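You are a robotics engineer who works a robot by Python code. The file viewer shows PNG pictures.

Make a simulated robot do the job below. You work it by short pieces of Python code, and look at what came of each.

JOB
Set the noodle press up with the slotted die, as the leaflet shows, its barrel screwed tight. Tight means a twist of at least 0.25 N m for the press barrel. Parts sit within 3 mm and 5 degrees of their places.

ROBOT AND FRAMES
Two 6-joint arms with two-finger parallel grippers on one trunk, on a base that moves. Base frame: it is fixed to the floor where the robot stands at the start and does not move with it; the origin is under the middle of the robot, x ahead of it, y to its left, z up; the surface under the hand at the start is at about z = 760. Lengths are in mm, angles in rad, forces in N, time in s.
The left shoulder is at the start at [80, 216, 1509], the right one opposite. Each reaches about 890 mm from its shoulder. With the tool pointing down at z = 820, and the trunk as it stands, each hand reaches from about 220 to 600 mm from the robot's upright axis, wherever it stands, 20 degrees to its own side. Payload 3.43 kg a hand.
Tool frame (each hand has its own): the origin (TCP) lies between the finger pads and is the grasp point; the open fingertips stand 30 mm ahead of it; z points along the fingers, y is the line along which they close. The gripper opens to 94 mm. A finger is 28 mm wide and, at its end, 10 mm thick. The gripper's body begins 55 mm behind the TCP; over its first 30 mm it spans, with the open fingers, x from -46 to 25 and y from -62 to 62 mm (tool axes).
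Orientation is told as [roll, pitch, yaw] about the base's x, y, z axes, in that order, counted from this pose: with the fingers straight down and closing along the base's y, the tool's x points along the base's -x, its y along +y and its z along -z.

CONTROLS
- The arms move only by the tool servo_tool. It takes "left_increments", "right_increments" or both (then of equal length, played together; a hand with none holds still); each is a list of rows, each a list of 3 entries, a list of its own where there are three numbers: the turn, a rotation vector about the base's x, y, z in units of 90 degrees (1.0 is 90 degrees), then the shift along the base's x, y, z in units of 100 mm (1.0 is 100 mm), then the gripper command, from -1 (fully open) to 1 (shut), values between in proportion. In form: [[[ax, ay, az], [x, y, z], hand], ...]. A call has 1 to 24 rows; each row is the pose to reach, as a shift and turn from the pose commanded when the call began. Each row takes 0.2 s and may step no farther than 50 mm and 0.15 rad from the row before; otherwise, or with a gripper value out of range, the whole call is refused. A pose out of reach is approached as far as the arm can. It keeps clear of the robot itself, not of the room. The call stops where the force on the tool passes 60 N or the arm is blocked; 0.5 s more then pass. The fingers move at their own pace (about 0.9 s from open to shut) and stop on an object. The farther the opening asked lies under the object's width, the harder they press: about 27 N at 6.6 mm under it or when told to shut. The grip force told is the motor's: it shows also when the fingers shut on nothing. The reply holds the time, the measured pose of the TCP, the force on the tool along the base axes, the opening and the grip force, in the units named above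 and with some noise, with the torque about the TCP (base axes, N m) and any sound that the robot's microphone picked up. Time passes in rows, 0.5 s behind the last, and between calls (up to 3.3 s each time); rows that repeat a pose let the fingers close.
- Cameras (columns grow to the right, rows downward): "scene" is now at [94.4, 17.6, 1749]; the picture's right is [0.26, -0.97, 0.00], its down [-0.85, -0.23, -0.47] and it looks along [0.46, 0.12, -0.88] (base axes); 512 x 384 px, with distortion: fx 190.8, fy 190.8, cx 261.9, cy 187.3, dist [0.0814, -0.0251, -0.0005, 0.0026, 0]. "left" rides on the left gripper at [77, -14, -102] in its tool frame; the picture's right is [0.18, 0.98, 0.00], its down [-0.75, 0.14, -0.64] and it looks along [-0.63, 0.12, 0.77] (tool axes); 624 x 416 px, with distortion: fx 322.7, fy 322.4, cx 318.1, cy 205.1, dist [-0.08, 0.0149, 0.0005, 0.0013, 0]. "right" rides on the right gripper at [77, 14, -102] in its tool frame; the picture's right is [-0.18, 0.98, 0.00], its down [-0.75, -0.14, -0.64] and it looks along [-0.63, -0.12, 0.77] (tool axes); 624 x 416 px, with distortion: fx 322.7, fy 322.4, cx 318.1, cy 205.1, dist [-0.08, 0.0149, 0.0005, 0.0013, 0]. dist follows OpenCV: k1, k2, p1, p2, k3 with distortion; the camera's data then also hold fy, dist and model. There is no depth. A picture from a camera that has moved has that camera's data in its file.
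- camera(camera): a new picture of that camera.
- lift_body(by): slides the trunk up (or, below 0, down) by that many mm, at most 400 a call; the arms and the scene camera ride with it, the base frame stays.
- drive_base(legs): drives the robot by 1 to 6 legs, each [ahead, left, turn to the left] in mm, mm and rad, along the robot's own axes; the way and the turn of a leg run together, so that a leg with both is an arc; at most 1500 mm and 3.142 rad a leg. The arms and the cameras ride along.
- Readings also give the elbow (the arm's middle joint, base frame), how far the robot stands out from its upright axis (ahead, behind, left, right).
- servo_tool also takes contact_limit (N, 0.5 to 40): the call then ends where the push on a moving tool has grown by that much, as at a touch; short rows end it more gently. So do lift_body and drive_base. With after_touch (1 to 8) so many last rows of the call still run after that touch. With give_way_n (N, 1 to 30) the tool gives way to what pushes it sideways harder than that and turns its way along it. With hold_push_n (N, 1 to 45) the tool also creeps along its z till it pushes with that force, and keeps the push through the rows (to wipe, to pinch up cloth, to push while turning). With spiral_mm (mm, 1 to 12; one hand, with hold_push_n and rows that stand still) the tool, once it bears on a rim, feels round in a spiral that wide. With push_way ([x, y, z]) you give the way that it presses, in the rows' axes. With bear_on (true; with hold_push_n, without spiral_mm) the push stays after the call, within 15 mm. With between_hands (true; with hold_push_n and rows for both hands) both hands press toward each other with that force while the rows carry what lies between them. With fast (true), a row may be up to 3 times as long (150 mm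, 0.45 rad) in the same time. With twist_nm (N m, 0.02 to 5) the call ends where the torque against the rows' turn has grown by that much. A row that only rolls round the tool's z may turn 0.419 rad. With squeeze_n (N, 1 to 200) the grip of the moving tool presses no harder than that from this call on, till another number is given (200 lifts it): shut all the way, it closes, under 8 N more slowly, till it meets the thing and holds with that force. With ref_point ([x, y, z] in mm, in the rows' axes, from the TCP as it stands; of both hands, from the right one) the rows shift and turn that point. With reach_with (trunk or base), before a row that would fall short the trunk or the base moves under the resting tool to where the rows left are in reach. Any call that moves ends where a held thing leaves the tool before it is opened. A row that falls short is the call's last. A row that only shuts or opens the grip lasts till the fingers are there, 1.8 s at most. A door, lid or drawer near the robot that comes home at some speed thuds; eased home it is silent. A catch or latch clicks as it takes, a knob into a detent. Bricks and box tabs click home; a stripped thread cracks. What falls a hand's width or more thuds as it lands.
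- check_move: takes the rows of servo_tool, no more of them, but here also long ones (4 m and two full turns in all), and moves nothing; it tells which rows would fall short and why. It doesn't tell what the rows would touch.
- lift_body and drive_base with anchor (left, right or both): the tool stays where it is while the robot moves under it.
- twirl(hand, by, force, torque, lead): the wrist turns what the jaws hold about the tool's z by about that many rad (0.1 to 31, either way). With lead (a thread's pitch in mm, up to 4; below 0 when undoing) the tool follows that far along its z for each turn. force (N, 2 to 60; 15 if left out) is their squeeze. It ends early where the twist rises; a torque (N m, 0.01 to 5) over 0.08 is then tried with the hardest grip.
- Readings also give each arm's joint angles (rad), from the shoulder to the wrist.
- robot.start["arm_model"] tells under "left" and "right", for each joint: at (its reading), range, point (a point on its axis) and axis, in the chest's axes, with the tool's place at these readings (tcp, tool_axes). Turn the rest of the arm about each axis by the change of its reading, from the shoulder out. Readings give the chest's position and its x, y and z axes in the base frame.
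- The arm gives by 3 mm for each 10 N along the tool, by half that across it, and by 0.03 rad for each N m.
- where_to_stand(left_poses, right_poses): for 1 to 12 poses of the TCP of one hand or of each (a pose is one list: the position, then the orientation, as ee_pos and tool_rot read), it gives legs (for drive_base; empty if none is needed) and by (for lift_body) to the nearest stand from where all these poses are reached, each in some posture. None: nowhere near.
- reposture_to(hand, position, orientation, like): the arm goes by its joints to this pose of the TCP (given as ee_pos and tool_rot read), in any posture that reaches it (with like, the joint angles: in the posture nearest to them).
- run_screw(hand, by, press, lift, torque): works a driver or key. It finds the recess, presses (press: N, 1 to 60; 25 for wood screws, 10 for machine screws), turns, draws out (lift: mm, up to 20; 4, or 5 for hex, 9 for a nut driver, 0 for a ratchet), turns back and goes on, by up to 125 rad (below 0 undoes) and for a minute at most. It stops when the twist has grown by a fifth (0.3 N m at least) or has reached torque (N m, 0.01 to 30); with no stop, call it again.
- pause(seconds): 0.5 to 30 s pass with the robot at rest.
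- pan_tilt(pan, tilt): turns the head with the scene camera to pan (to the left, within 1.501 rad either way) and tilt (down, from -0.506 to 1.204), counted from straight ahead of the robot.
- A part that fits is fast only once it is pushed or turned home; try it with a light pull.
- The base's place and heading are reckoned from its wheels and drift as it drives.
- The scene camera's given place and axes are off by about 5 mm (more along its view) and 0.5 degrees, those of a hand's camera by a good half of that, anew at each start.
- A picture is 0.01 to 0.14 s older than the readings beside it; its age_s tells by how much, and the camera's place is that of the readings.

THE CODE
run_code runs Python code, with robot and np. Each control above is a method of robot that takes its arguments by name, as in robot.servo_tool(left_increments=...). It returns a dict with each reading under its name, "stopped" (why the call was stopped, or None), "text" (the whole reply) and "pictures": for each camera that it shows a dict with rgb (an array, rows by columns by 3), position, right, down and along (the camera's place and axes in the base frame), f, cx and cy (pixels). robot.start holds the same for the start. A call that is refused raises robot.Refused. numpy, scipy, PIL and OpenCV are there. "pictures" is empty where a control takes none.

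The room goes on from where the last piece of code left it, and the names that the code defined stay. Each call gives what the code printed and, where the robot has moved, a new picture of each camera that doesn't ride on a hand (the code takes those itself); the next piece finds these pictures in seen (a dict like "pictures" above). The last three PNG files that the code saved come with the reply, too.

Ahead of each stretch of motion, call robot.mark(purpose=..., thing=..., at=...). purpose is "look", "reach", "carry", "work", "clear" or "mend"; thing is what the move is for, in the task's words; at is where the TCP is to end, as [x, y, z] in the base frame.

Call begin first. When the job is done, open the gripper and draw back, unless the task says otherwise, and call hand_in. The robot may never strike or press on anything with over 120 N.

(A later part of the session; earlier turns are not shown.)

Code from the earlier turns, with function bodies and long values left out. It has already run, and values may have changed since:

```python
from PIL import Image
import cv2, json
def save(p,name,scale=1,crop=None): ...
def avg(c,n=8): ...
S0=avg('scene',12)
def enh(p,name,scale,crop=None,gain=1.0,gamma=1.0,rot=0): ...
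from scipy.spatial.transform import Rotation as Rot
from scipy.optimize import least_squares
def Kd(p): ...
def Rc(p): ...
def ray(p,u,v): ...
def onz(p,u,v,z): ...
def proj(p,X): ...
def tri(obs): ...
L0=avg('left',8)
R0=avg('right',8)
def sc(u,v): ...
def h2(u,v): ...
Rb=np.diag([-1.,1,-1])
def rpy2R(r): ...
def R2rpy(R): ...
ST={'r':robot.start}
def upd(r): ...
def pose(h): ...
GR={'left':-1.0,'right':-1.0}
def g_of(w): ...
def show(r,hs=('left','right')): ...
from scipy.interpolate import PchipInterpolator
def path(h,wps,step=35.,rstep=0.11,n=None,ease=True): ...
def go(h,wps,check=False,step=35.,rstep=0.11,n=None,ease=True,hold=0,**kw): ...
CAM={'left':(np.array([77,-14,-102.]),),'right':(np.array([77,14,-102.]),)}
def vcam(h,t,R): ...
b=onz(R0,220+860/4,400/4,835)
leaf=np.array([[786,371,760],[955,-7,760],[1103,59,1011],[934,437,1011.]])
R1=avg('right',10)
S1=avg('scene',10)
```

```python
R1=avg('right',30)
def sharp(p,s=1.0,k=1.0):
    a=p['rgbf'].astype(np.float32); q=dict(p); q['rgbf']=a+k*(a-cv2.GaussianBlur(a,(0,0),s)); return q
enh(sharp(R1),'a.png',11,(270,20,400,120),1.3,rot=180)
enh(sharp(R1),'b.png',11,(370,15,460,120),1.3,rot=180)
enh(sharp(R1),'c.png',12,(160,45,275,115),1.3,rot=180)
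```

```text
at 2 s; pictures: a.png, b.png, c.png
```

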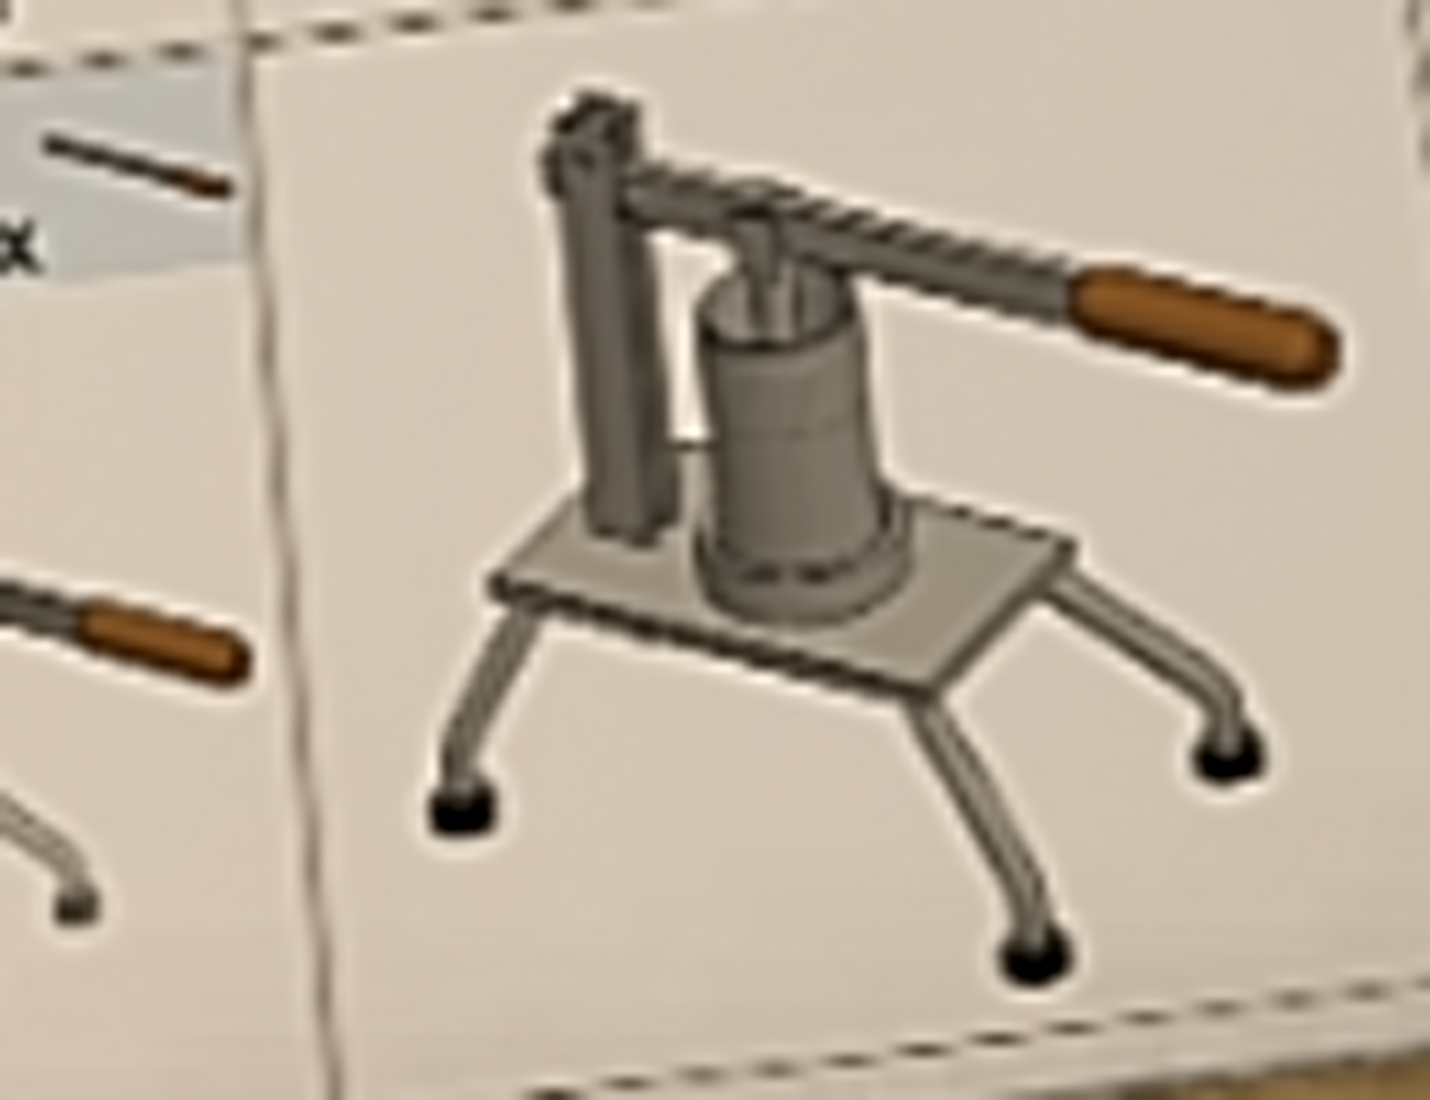

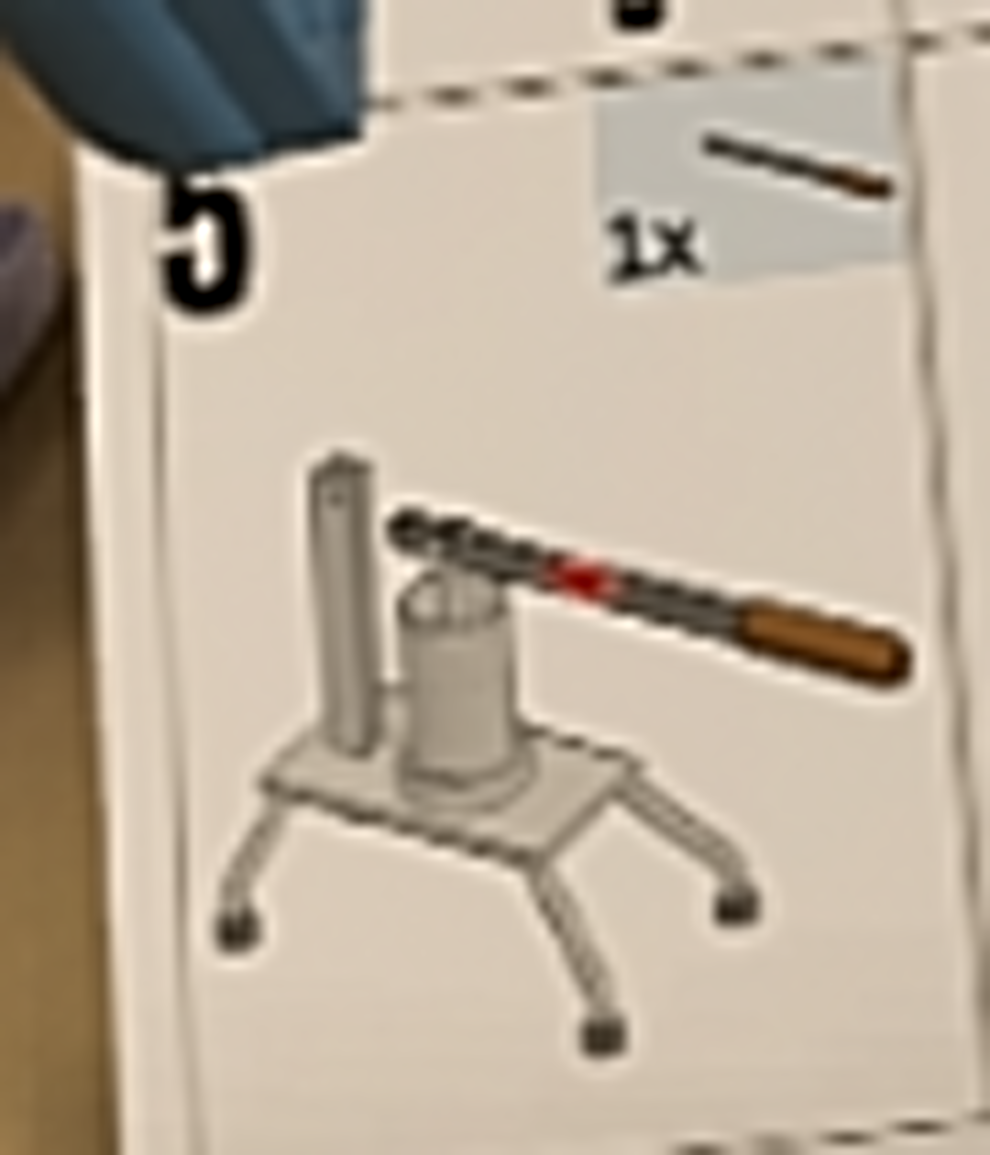

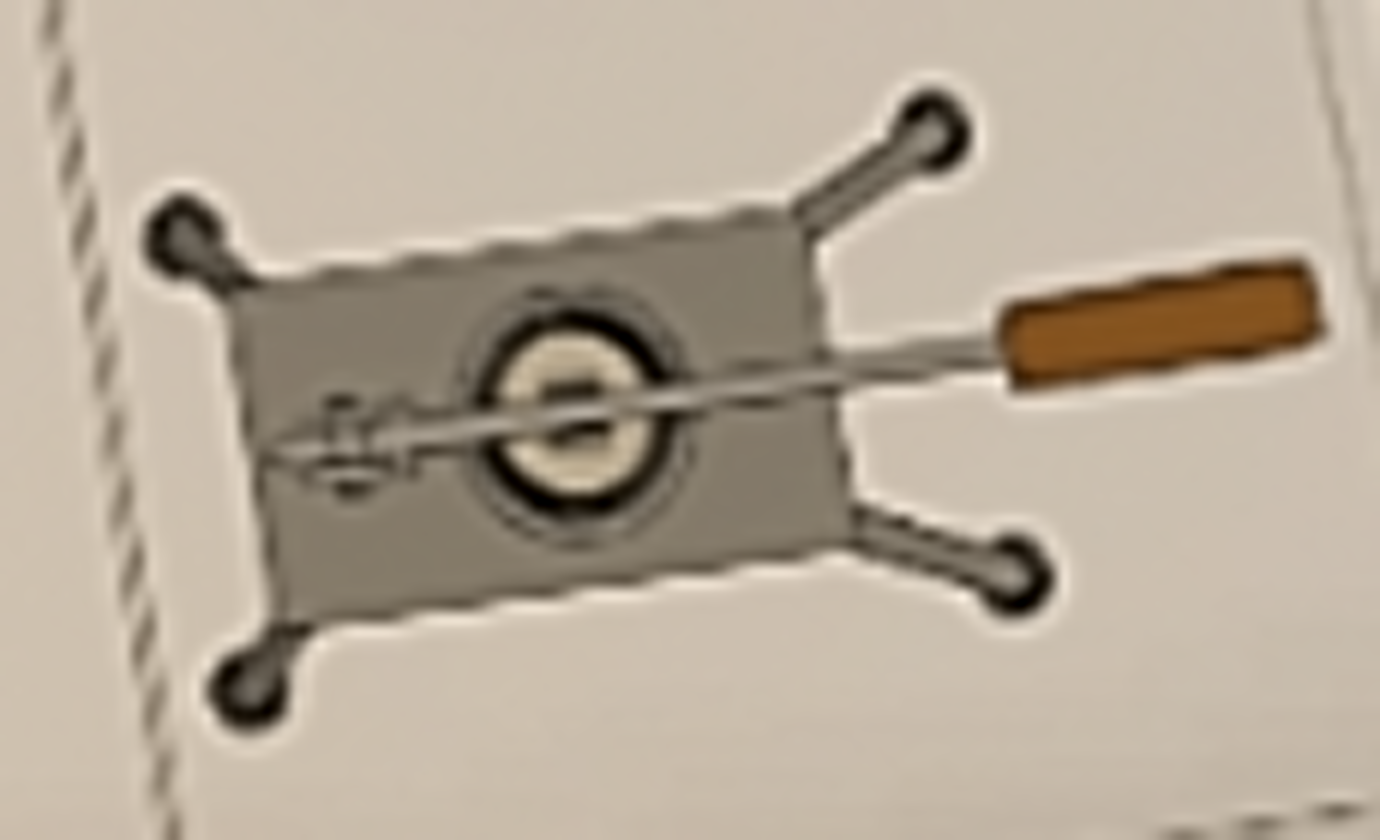

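```python
enh(sharp(R1),'a.png',11,(240,120,385,220),1.3,rot=180)
t,R=pose('right'); print(R.T@(R1['position']-t))
def lookpose(h,cpos,X,uv,roll=0.):
    cpos=np.array(cpos,float)
    def mk(a):
        R=rpy2R((roll,a[0],a[1])); return cpos-R@CAM[h][0],R
    d=np.array(X)-cpos
    s=least_squares(lambda a: proj(vcam(h,*mk(a)),X)[0]-uv,[-0.5,np.arctan2(d[1],d[0])])
    return mk(s.x)
tO,RO=lookpose('right',(340,-215,1040),(550,18,845),(300,60))
print(tO,R2rpy(RO),proj(vcam('right',tO,RO),[[532,88,990],[550,18,950],[550,18,1100],[580,-100,980]]))
go('right',[((560,-40,1085),rpy2R((0,-0.6,0.7)),-1),(tO,RO,-1)],check=True)
```

```text
[  75.97    16.117 -100.529]
[ 423.438 -122.092 1019.337] [-0.    -0.76   0.953] [[371.801 192.811]
 [312.146 154.989]
 [331.809 307.678]
 [187.072 184.874]]
11 every row is in reach
at 2 s; pictures: scene, a.png
```

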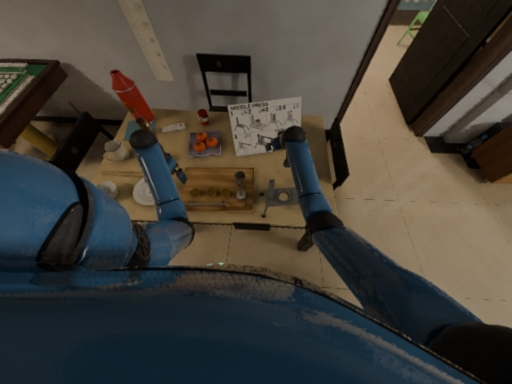

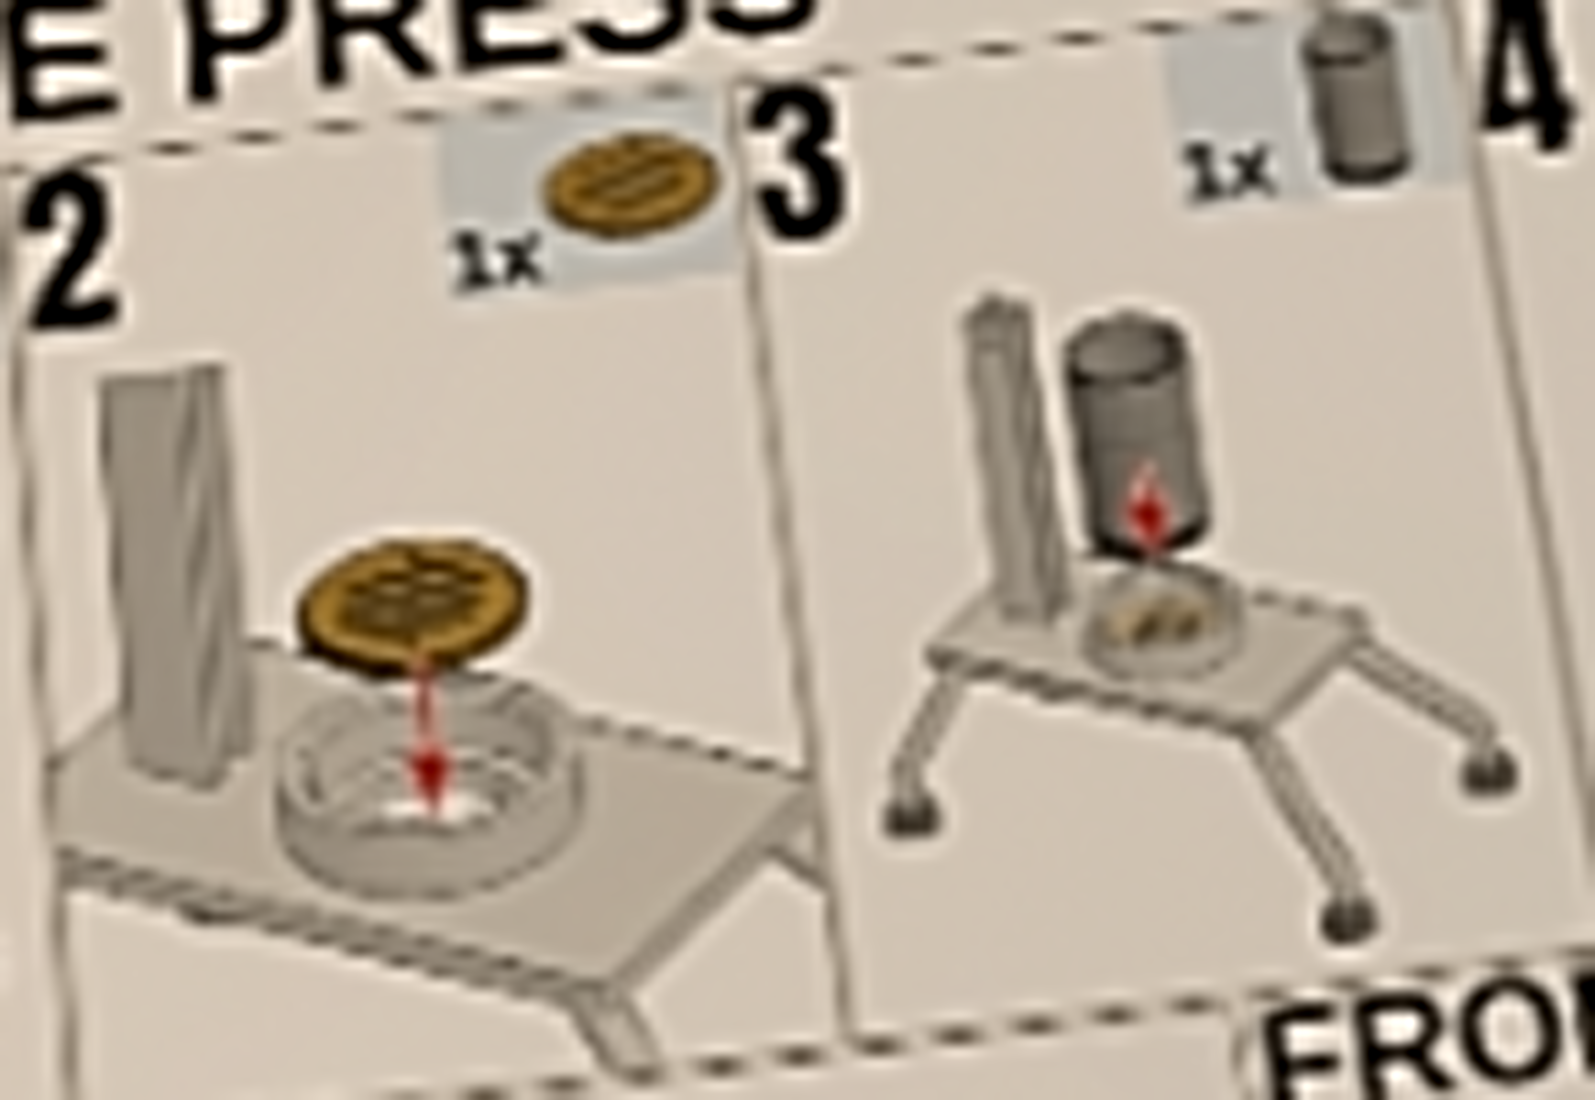

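```python
def go2(wl,wr,check=False,**kw):
    n=max(len(path('left',wl)),len(path('right',wr)))
    a=path('left',wl,n=n); b=path('right',wr,n=n); assert len(a)==len(b)
    if check: print(robot.check_move(left_increments=a,right_increments=b)['text']); return
    r=upd(robot.servo_tool(left_increments=a,right_increments=b,**kw)); GR['left']=a[-1][2]; GR['right']=b[-1][2]; show(r); return r
robot.mark(purpose='reach',thing='slotted die',at=[478,415,905])
go2([((478,415,905),rpy2R((0,0,0.25)),g_of(76))],[((560,-40,1085),rpy2R((0,-0.65,0.7)),-1),(tO,RO,-1)])
r=robot.camera(camera='left'); print(r.keys()); print(r['text'])
L2=avg('left',10); R2=avg('right',10); S2=avg('scene',8)
enh(L2,'l.png',2.5,None,1.4)
enh(R2,'r.png',4,(130,0,530,280),1.4,rot=180)
```

```text
t 5.5 stopped None
left [477.8 413.3 905. ] [0.004 0.007 0.249] F [ 0.2 -0.3  0.6] T [-0.03 -0.03  0.01] w 80.2 g 0.1 q [ 0.461  0.265  0.     1.237 -0.005 -1.508 -0.209]
right [ 422.8 -120.5 1019.7] [-0.001 -0.764  0.95 ] F [ 0.4 -0.1 -0.9] T [ 0.02 -0.03  0.03] w 94.2 g 0.0 q [ 0.08  -0.264  0.     2.009  0.654 -1.34  -1.051]
dict_keys(['stopped', 'text', 'taken', 'pictures'])
taken
at 6 s; pictures: scene, l.png, r.png
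```

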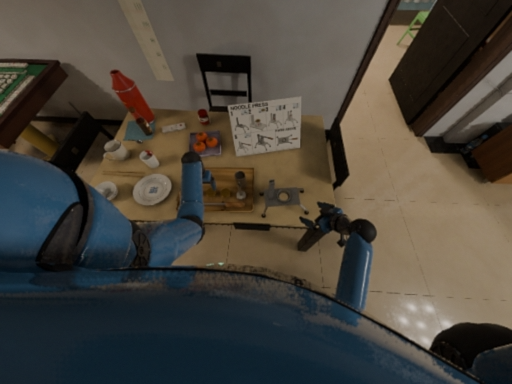

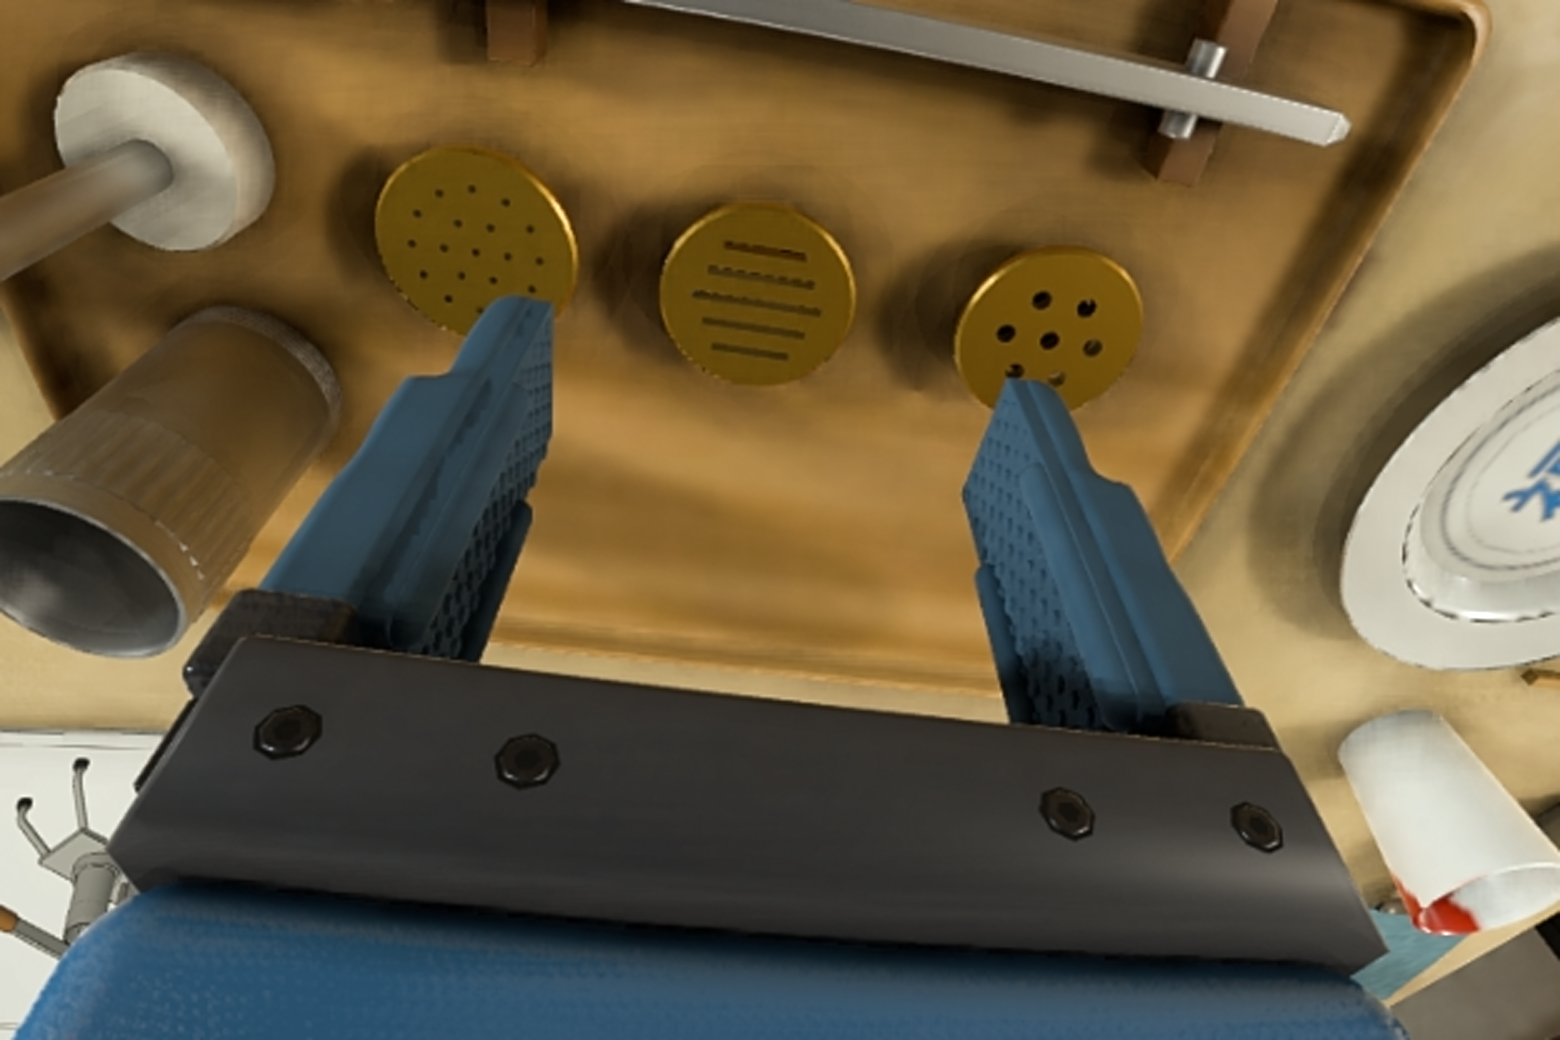

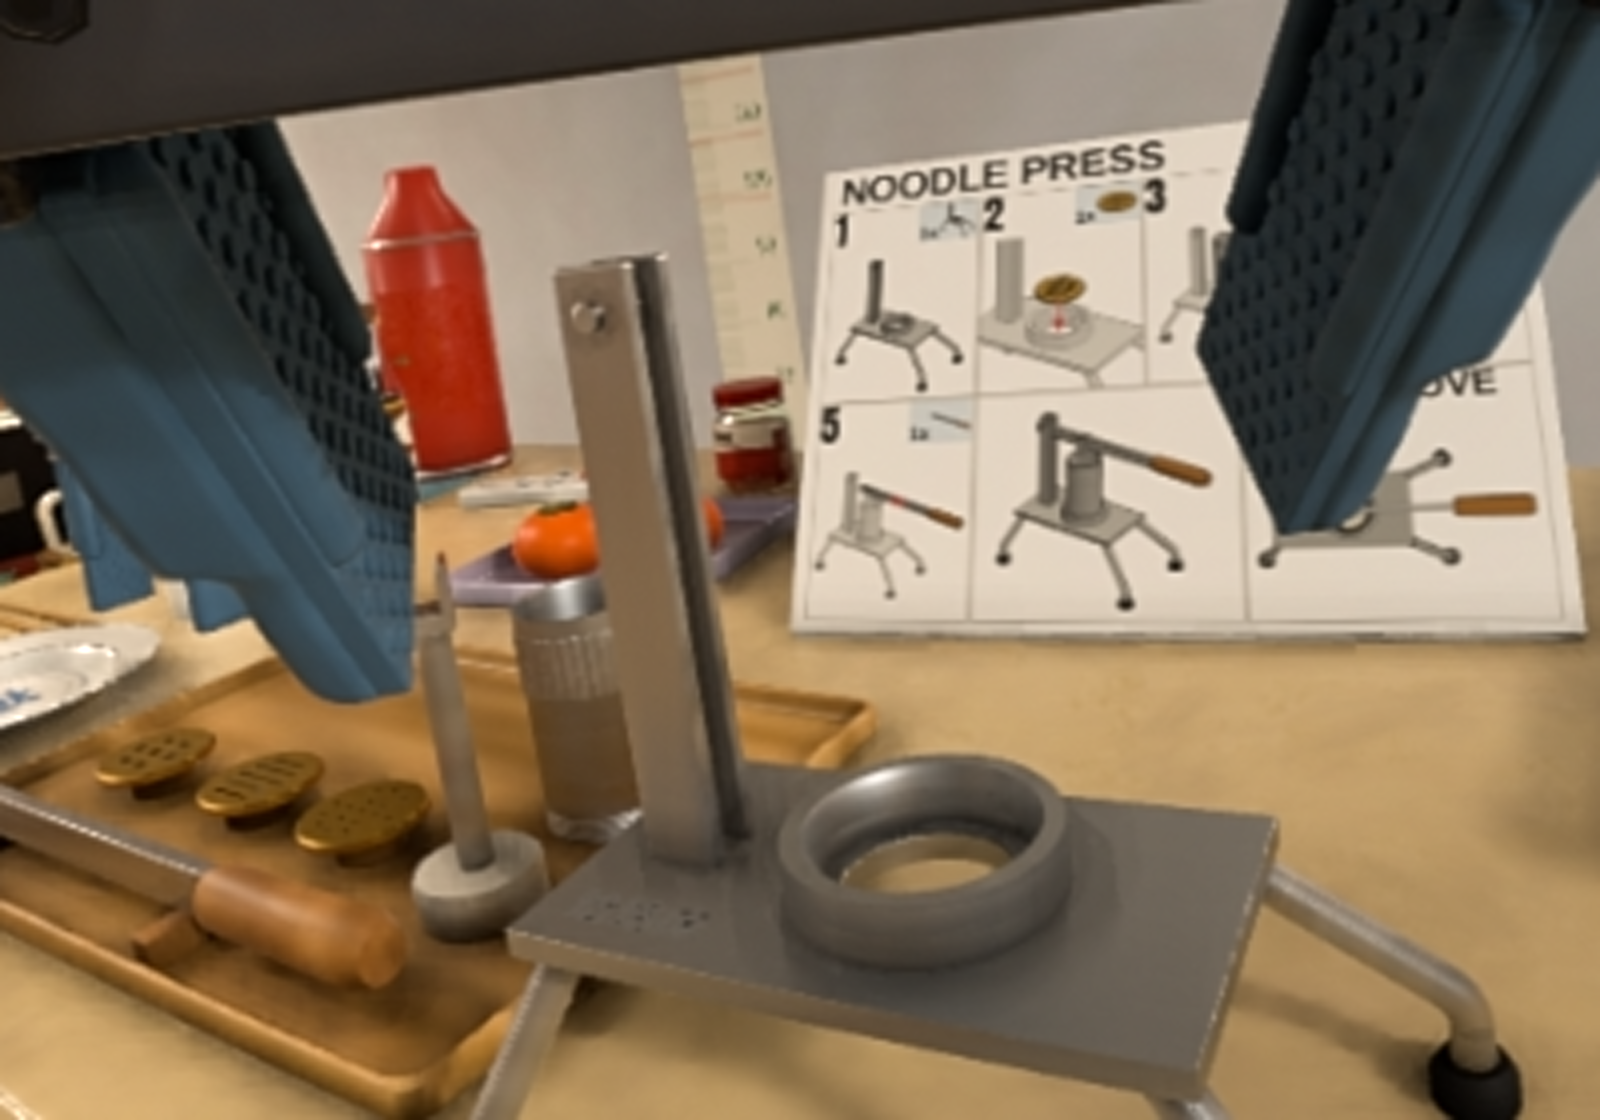

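```python
def zoom(p,name,crop,s,gain=1.4,gamma=1.0,pts=None,curves=None,grid=10):
    a=p.get('rgbf',p['rgb']).astype(np.float32)[crop[1]:crop[3],crop[0]:crop[2]]
    a=cv2.resize(a,None,fx=s,fy=s,interpolation=cv2.INTER_CUBIC)
    a=np.ascontiguousarray((np.clip(a*gain/255,0,1)**gamma*255).astype(np.uint8))
    T=lambda uv:((np.array(uv)-crop[:2]+.5)*s-.5)
    if grid:
        for u in range((crop[0]+grid-1)//grid*grid,crop[2],grid):
            x=int(round(T([u,0])[0])); cv2.line(a,(x,0),(x,8),(255,255,0),1); cv2.putText(a,str(u),(x-12,20),0,0.4,(255,255,0),1)
        for v in range((crop[1]+grid-1)//grid*grid,crop[3],grid):
            y=int(round(T([0,v])[1])); cv2.line(a,(0,y),(8,y),(255,255,0),1); cv2.putText(a,str(v),(10,y+4),0,0.4,(255,255,0),1)
    cols=[(255,0,0),(0,255,0),(0,200,255),(255,0,255),(255,255,255),(255,160,0)]
    for i,c in enumerate(curves or []):
        q=T(proj(p,c))
        cv2.polylines(a,[(q*16).round().astype(np.int32)],False,cols[i%6],1,cv2.LINE_AA,4)
    if pts is not None:
        for q in T(np.atleast_2d(pts)): cv2.circle(a,(int(round(q[0])),int(round(q[1]))),2,(255,0,0),-1)
    if name: Image.fromarray(a).save(name)
    return a
def unz(crop,s,x,y): return (crop[0]+(x+.5)/s-.5,crop[1]+(y+.5)/s-.5)
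def circ(c,r,n=72,R=np.eye(3)):
    a=np.linspace(0,2*np.pi,n+1); return np.array(c,float)+(np.c_[r*np.cos(a),r*np.sin(a),0*a])@R.T
def side(ims,name):
    H=max(i.shape[0] for i in ims); Image.fromarray(np.hstack([np.pad(i,((0,H-i.shape[0]),(0,4),(0,0))) for i in ims])).save(name)
def l2(x,y): return unz((0,0),2.5,x,y)
def l0(x,y): return unz((0,0),4,x,y)
def r0(x,y): return unz((220,0),4,x,y)
def r2(x,y): return unz((130,0),4,1599-x,1119-y)
print('slot die',tri([(L0,*l0(950,406)),(L2,*l2(757,303))]),tri([(L0,*l0(950,406)),(L2,*l2(757,303)),(R2,*r2(260,779))]))
print('7 die',tri([(L0,*l0(1245,371)),(L2,*l2(1049,340))]),tri([(L0,*l0(1245,371)),(L2,*l2(1049,340)),(R2,*r2(155,753))]))
print('fine die',tri([(L0,*l0(689,423)),(L2,*l2(476,252))]),tri([(L0,*l0(689,423)),(L2,*l2(476,252)),(R2,*r2(362,812))]))
for nm,a,b in [('c1',(903,140),(510,932)),('c2',(241,513),(1200,1073)),('c3',(427,770),(1277,819)),('ring',(604,545),(923,826))]:
    print(nm,tri([(R0,*r0(*a)),(R2,*r2(*b))]))
X=tri([(L0,*l0(950,406)),(L2,*l2(757,303))])[0]
side([zoom(L0,None,(205,70,270,135),10,curves=[circ(X,27)]),zoom(L2,None,(255,70,355,165),7,curves=[circ(X,27)])],'a.png')
zoom(R2,'b.png',(415,55,515,110),14,curves=[circ(X,27)])
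```

```text
slot die (array([503.173, 413.564, 788.984]), [0.2, 0.2]) (array([503.783, 413.549, 780.196]), [3.5, 3.0, 6.0])
7 die (array([477.549, 498.135, 787.781]), [0.3, 0.3]) (array([477.767, 500.275, 778.757]), [3.7, 3.0, 5.6])
fine die (array([520.252, 335.973, 791.567]), [0.4, 0.4]) (array([521.876, 333.571, 781.554]), [3.5, 2.9, 6.2])
c1 (array([468.251,  93.548, 843.173]), [1.7, 1.7])
c2 (array([531.208, -77.37 , 844.104]), [1.6, 1.6])
c3 (array([625.385, -43.155, 844.386]), [1.5, 1.5])
ring (array([549.667,  15.658, 860.851]), [1.8, 1.8])
at 6 s; pictures: a.png, b.png
```

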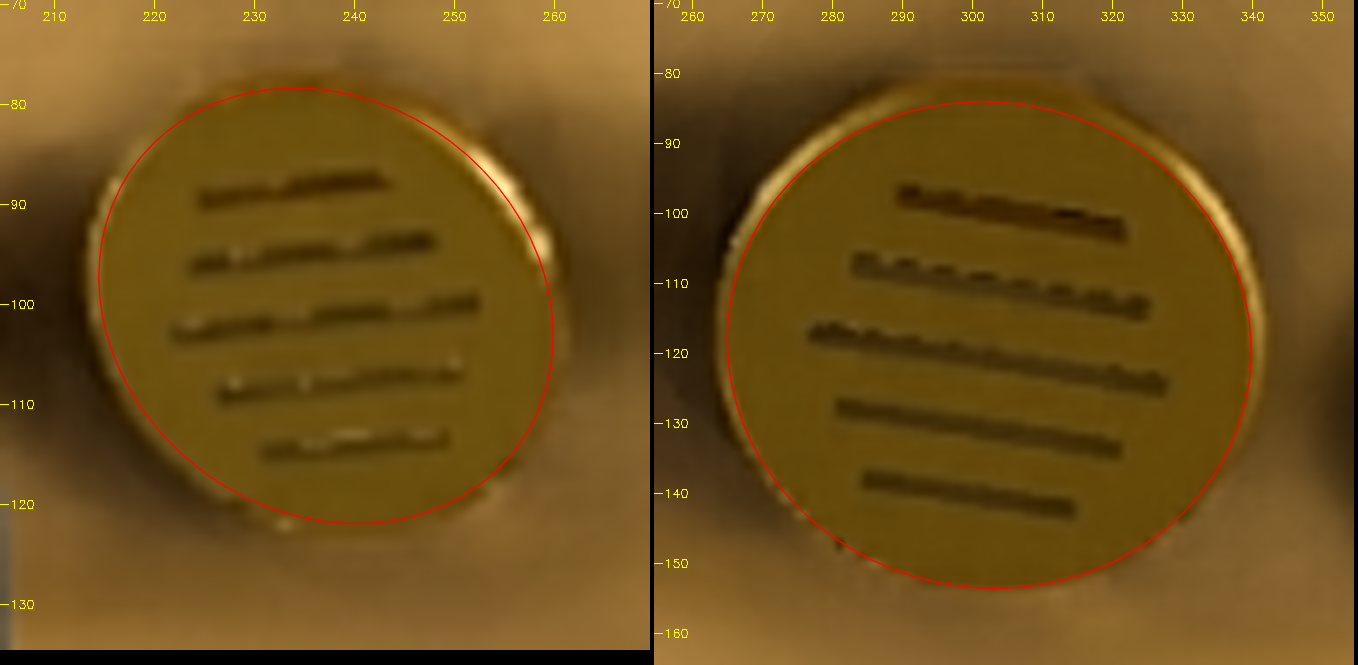

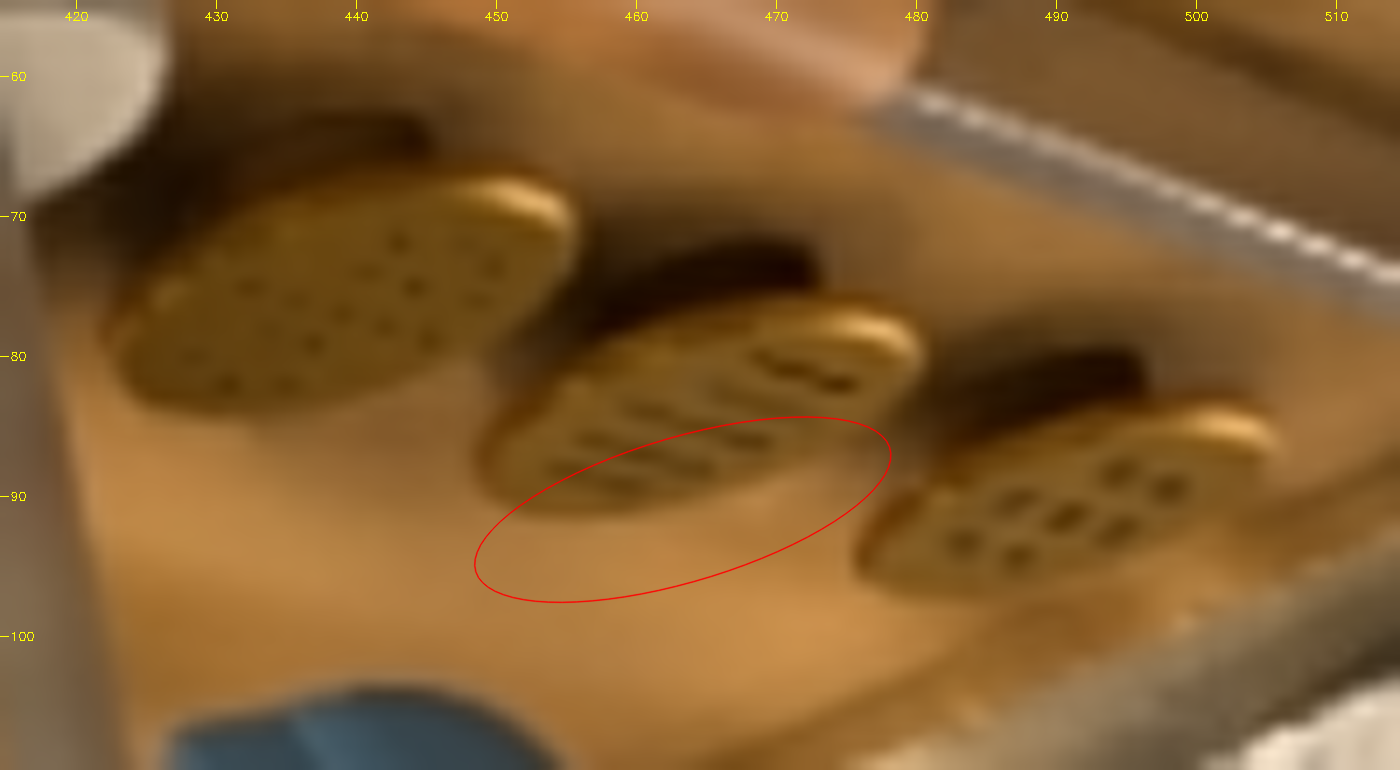

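```python
def fing(h,w,t=None,R=None):
    if t is None: t,R=pose(h)
    out=[]
    for s in (-1,1):
        q=np.array([[14,s*w/2,-10],[14,s*w/2,30],[-14,s*w/2,30],[-14,s*w/2,-10]],float)
        out.append(t+q@R.T)
    return out
def toolof(h,p):
    R=Rc(p)@CAM[h][1].T; return p['position']-R@CAM[h][0],R
tl,Rl=toolof('left',L0); print(tl,R2rpy(Rl)); print(toolof('left',L2)[0],R2rpy(toolof('left',L2)[1]))
side([zoom(L0,None,(165,105,225,205),9,2.2,curves=fing('left',94.3,tl,Rl)),zoom(L0,None,(385,140,455,240),9,2.2,curves=fing('left',94.3,tl,Rl))],'a.png')
tl,Rl=toolof('left',L2)
side([zoom(L2,None,(180,105,240,205),9,2.2,curves=fing('left',76,tl,Rl)),zoom(L2,None,(370,140,440,240),9,2.2,curves=fing('left',76,tl,Rl))],'b.png')
tl,Rl=toolof('right',R0)
side([zoom(R0,None,(175,135,245,235),9,2.2,curves=fing('right',94.3,tl,Rl)),zoom(R0,None,(410,95,470,195),9,2.2,curves=fing('right',94.3,tl,Rl))],'c.png')
```

```text
[ 416.5  495.9 1058.6] [-0.    -0.001  0.001]
[477.012 413.701 906.134] [0.003 0.007 0.252]
at 6 s; pictures: a.png, b.png, c.png
```

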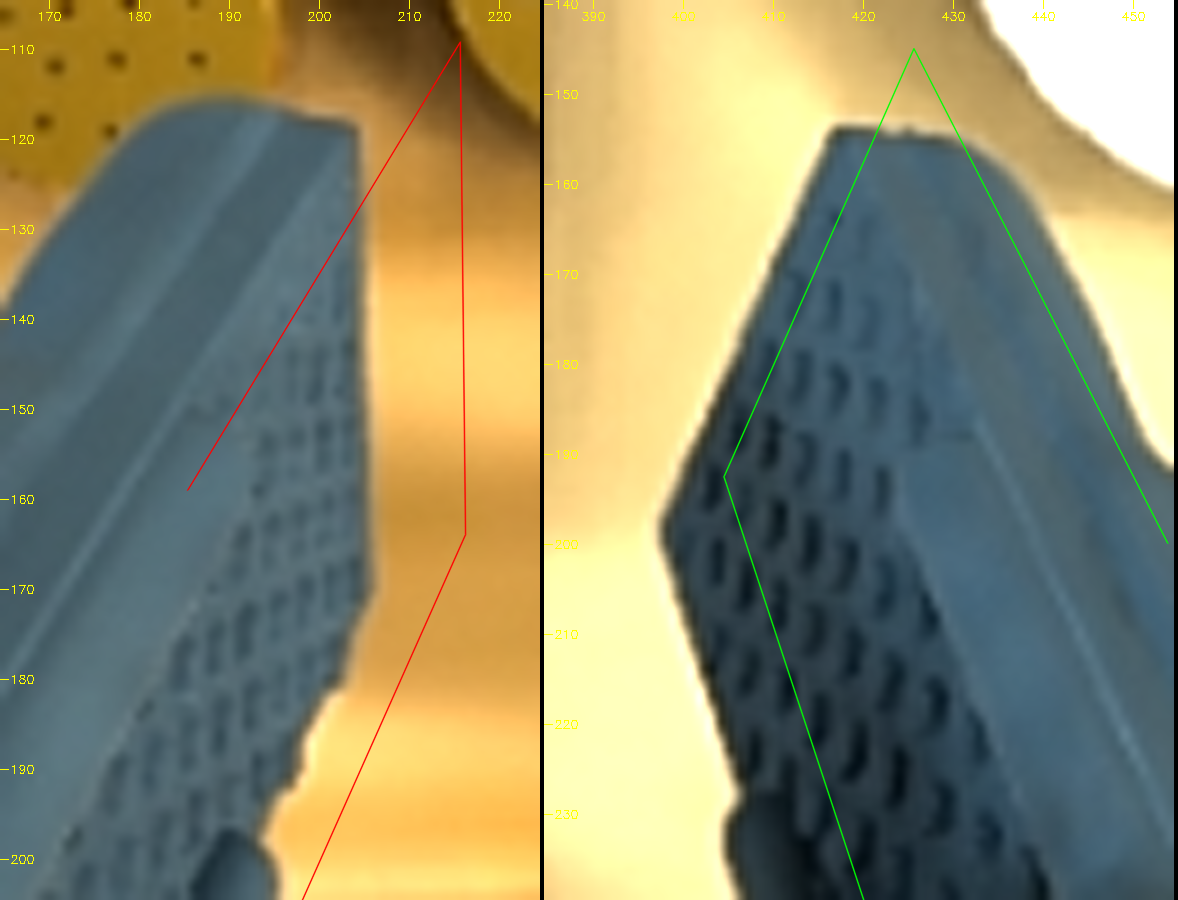

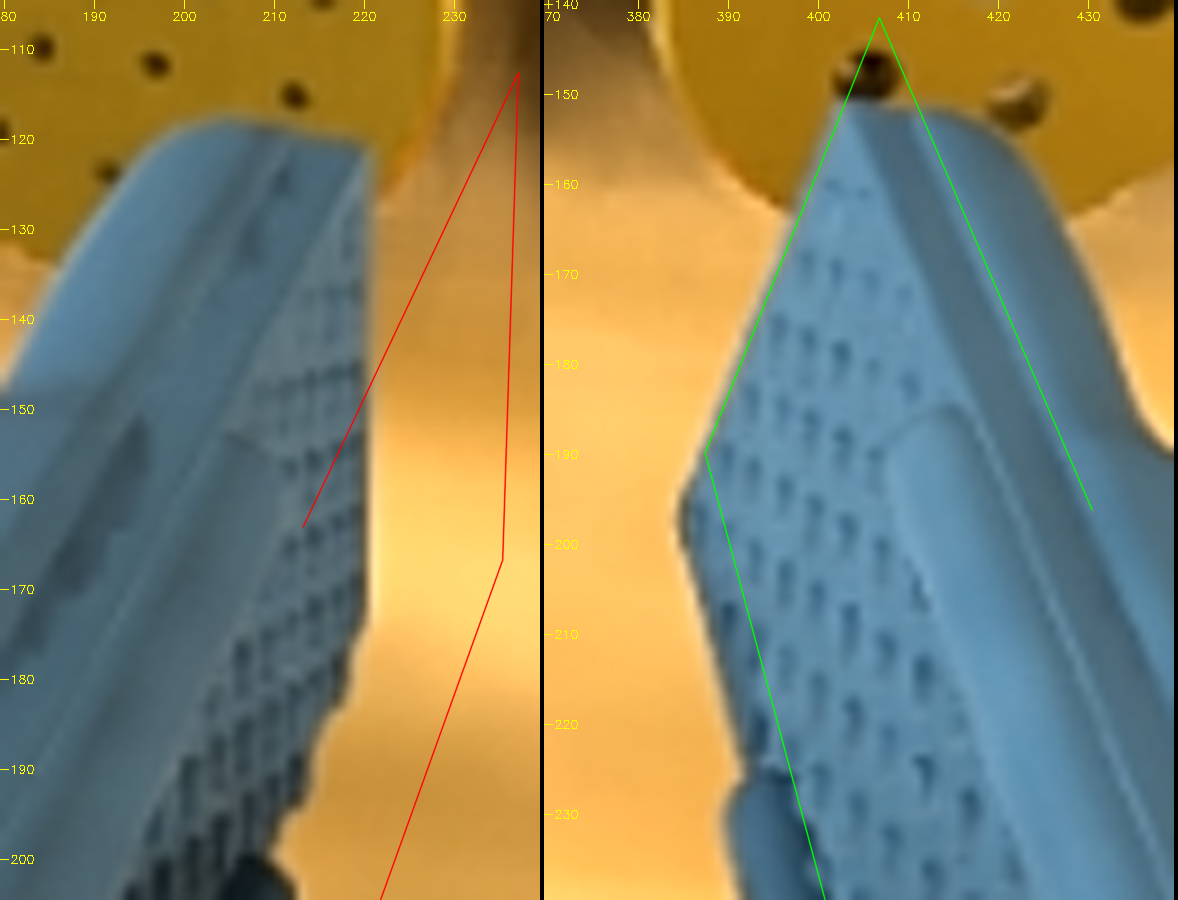

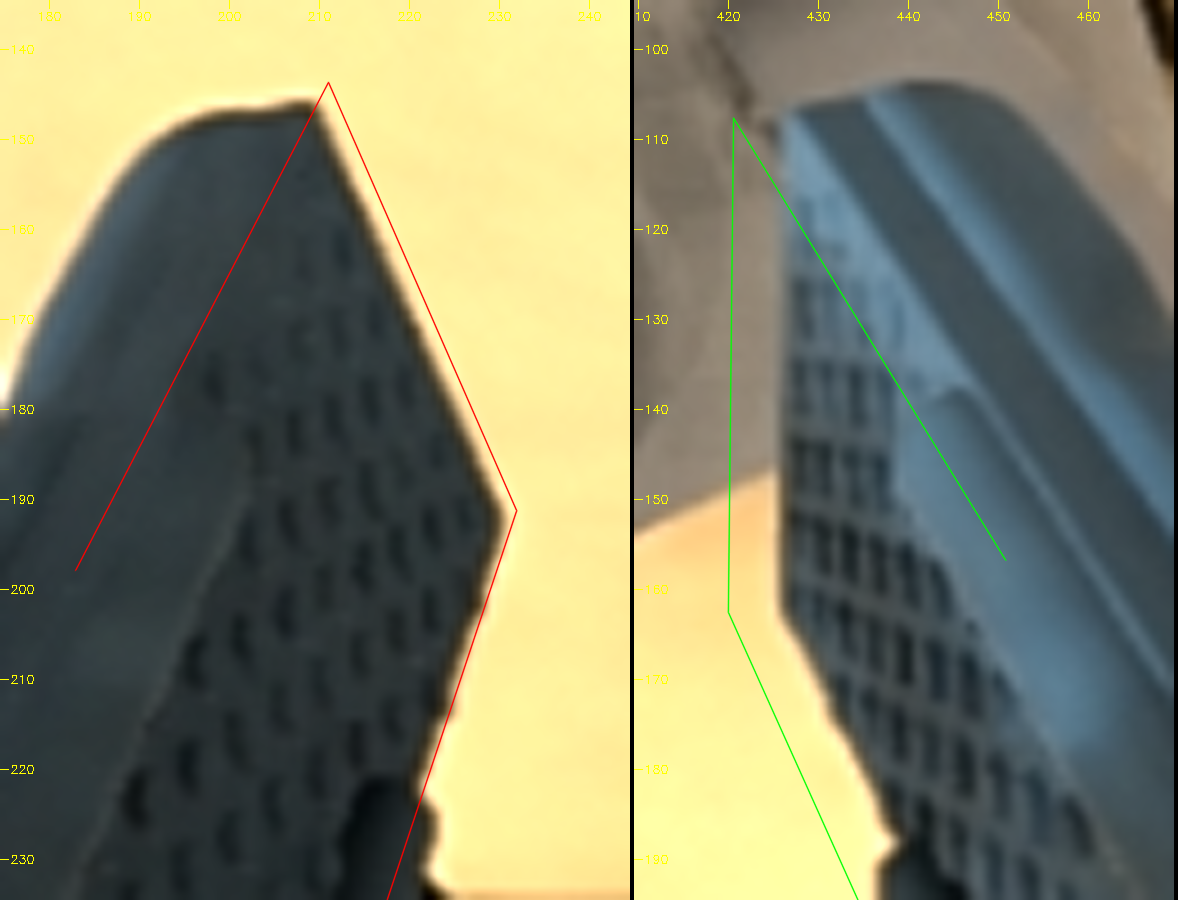

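```python
for i in range(3):
    p=robot.camera(camera='left')['pictures']['left']; print(p['position'],p['along'])
side([zoom(L0,None,(90,245,230,325),5,3),zoom(L0,None,(405,285,545,365),5,3)],'a.png')
side([zoom(R0,None,(90,280,230,360),5,3),zoom(R0,None,(405,230,545,310),5,3)],'b.png')
A=np.vstack([np.array(Image.open('a.png')),np.array(Image.open('b.png'))]); Image.fromarray(A).save('a.png')
zoom(S2,'b.png',(95,90,335,230),6.5,1.7)
zoom(R2,'c.png',(0,0,624,300),2.5,1.4,grid=20)
```

```text
[ 407.4  380.8 1006.3] [ 0.576  0.271 -0.771]
[ 407.4  380.8 1006.3] [ 0.576  0.271 -0.771]
[ 407.4  380.8 1006.3] [ 0.576  0.271 -0.771]
at 6 s; pictures: a.png, b.png, c.png
```

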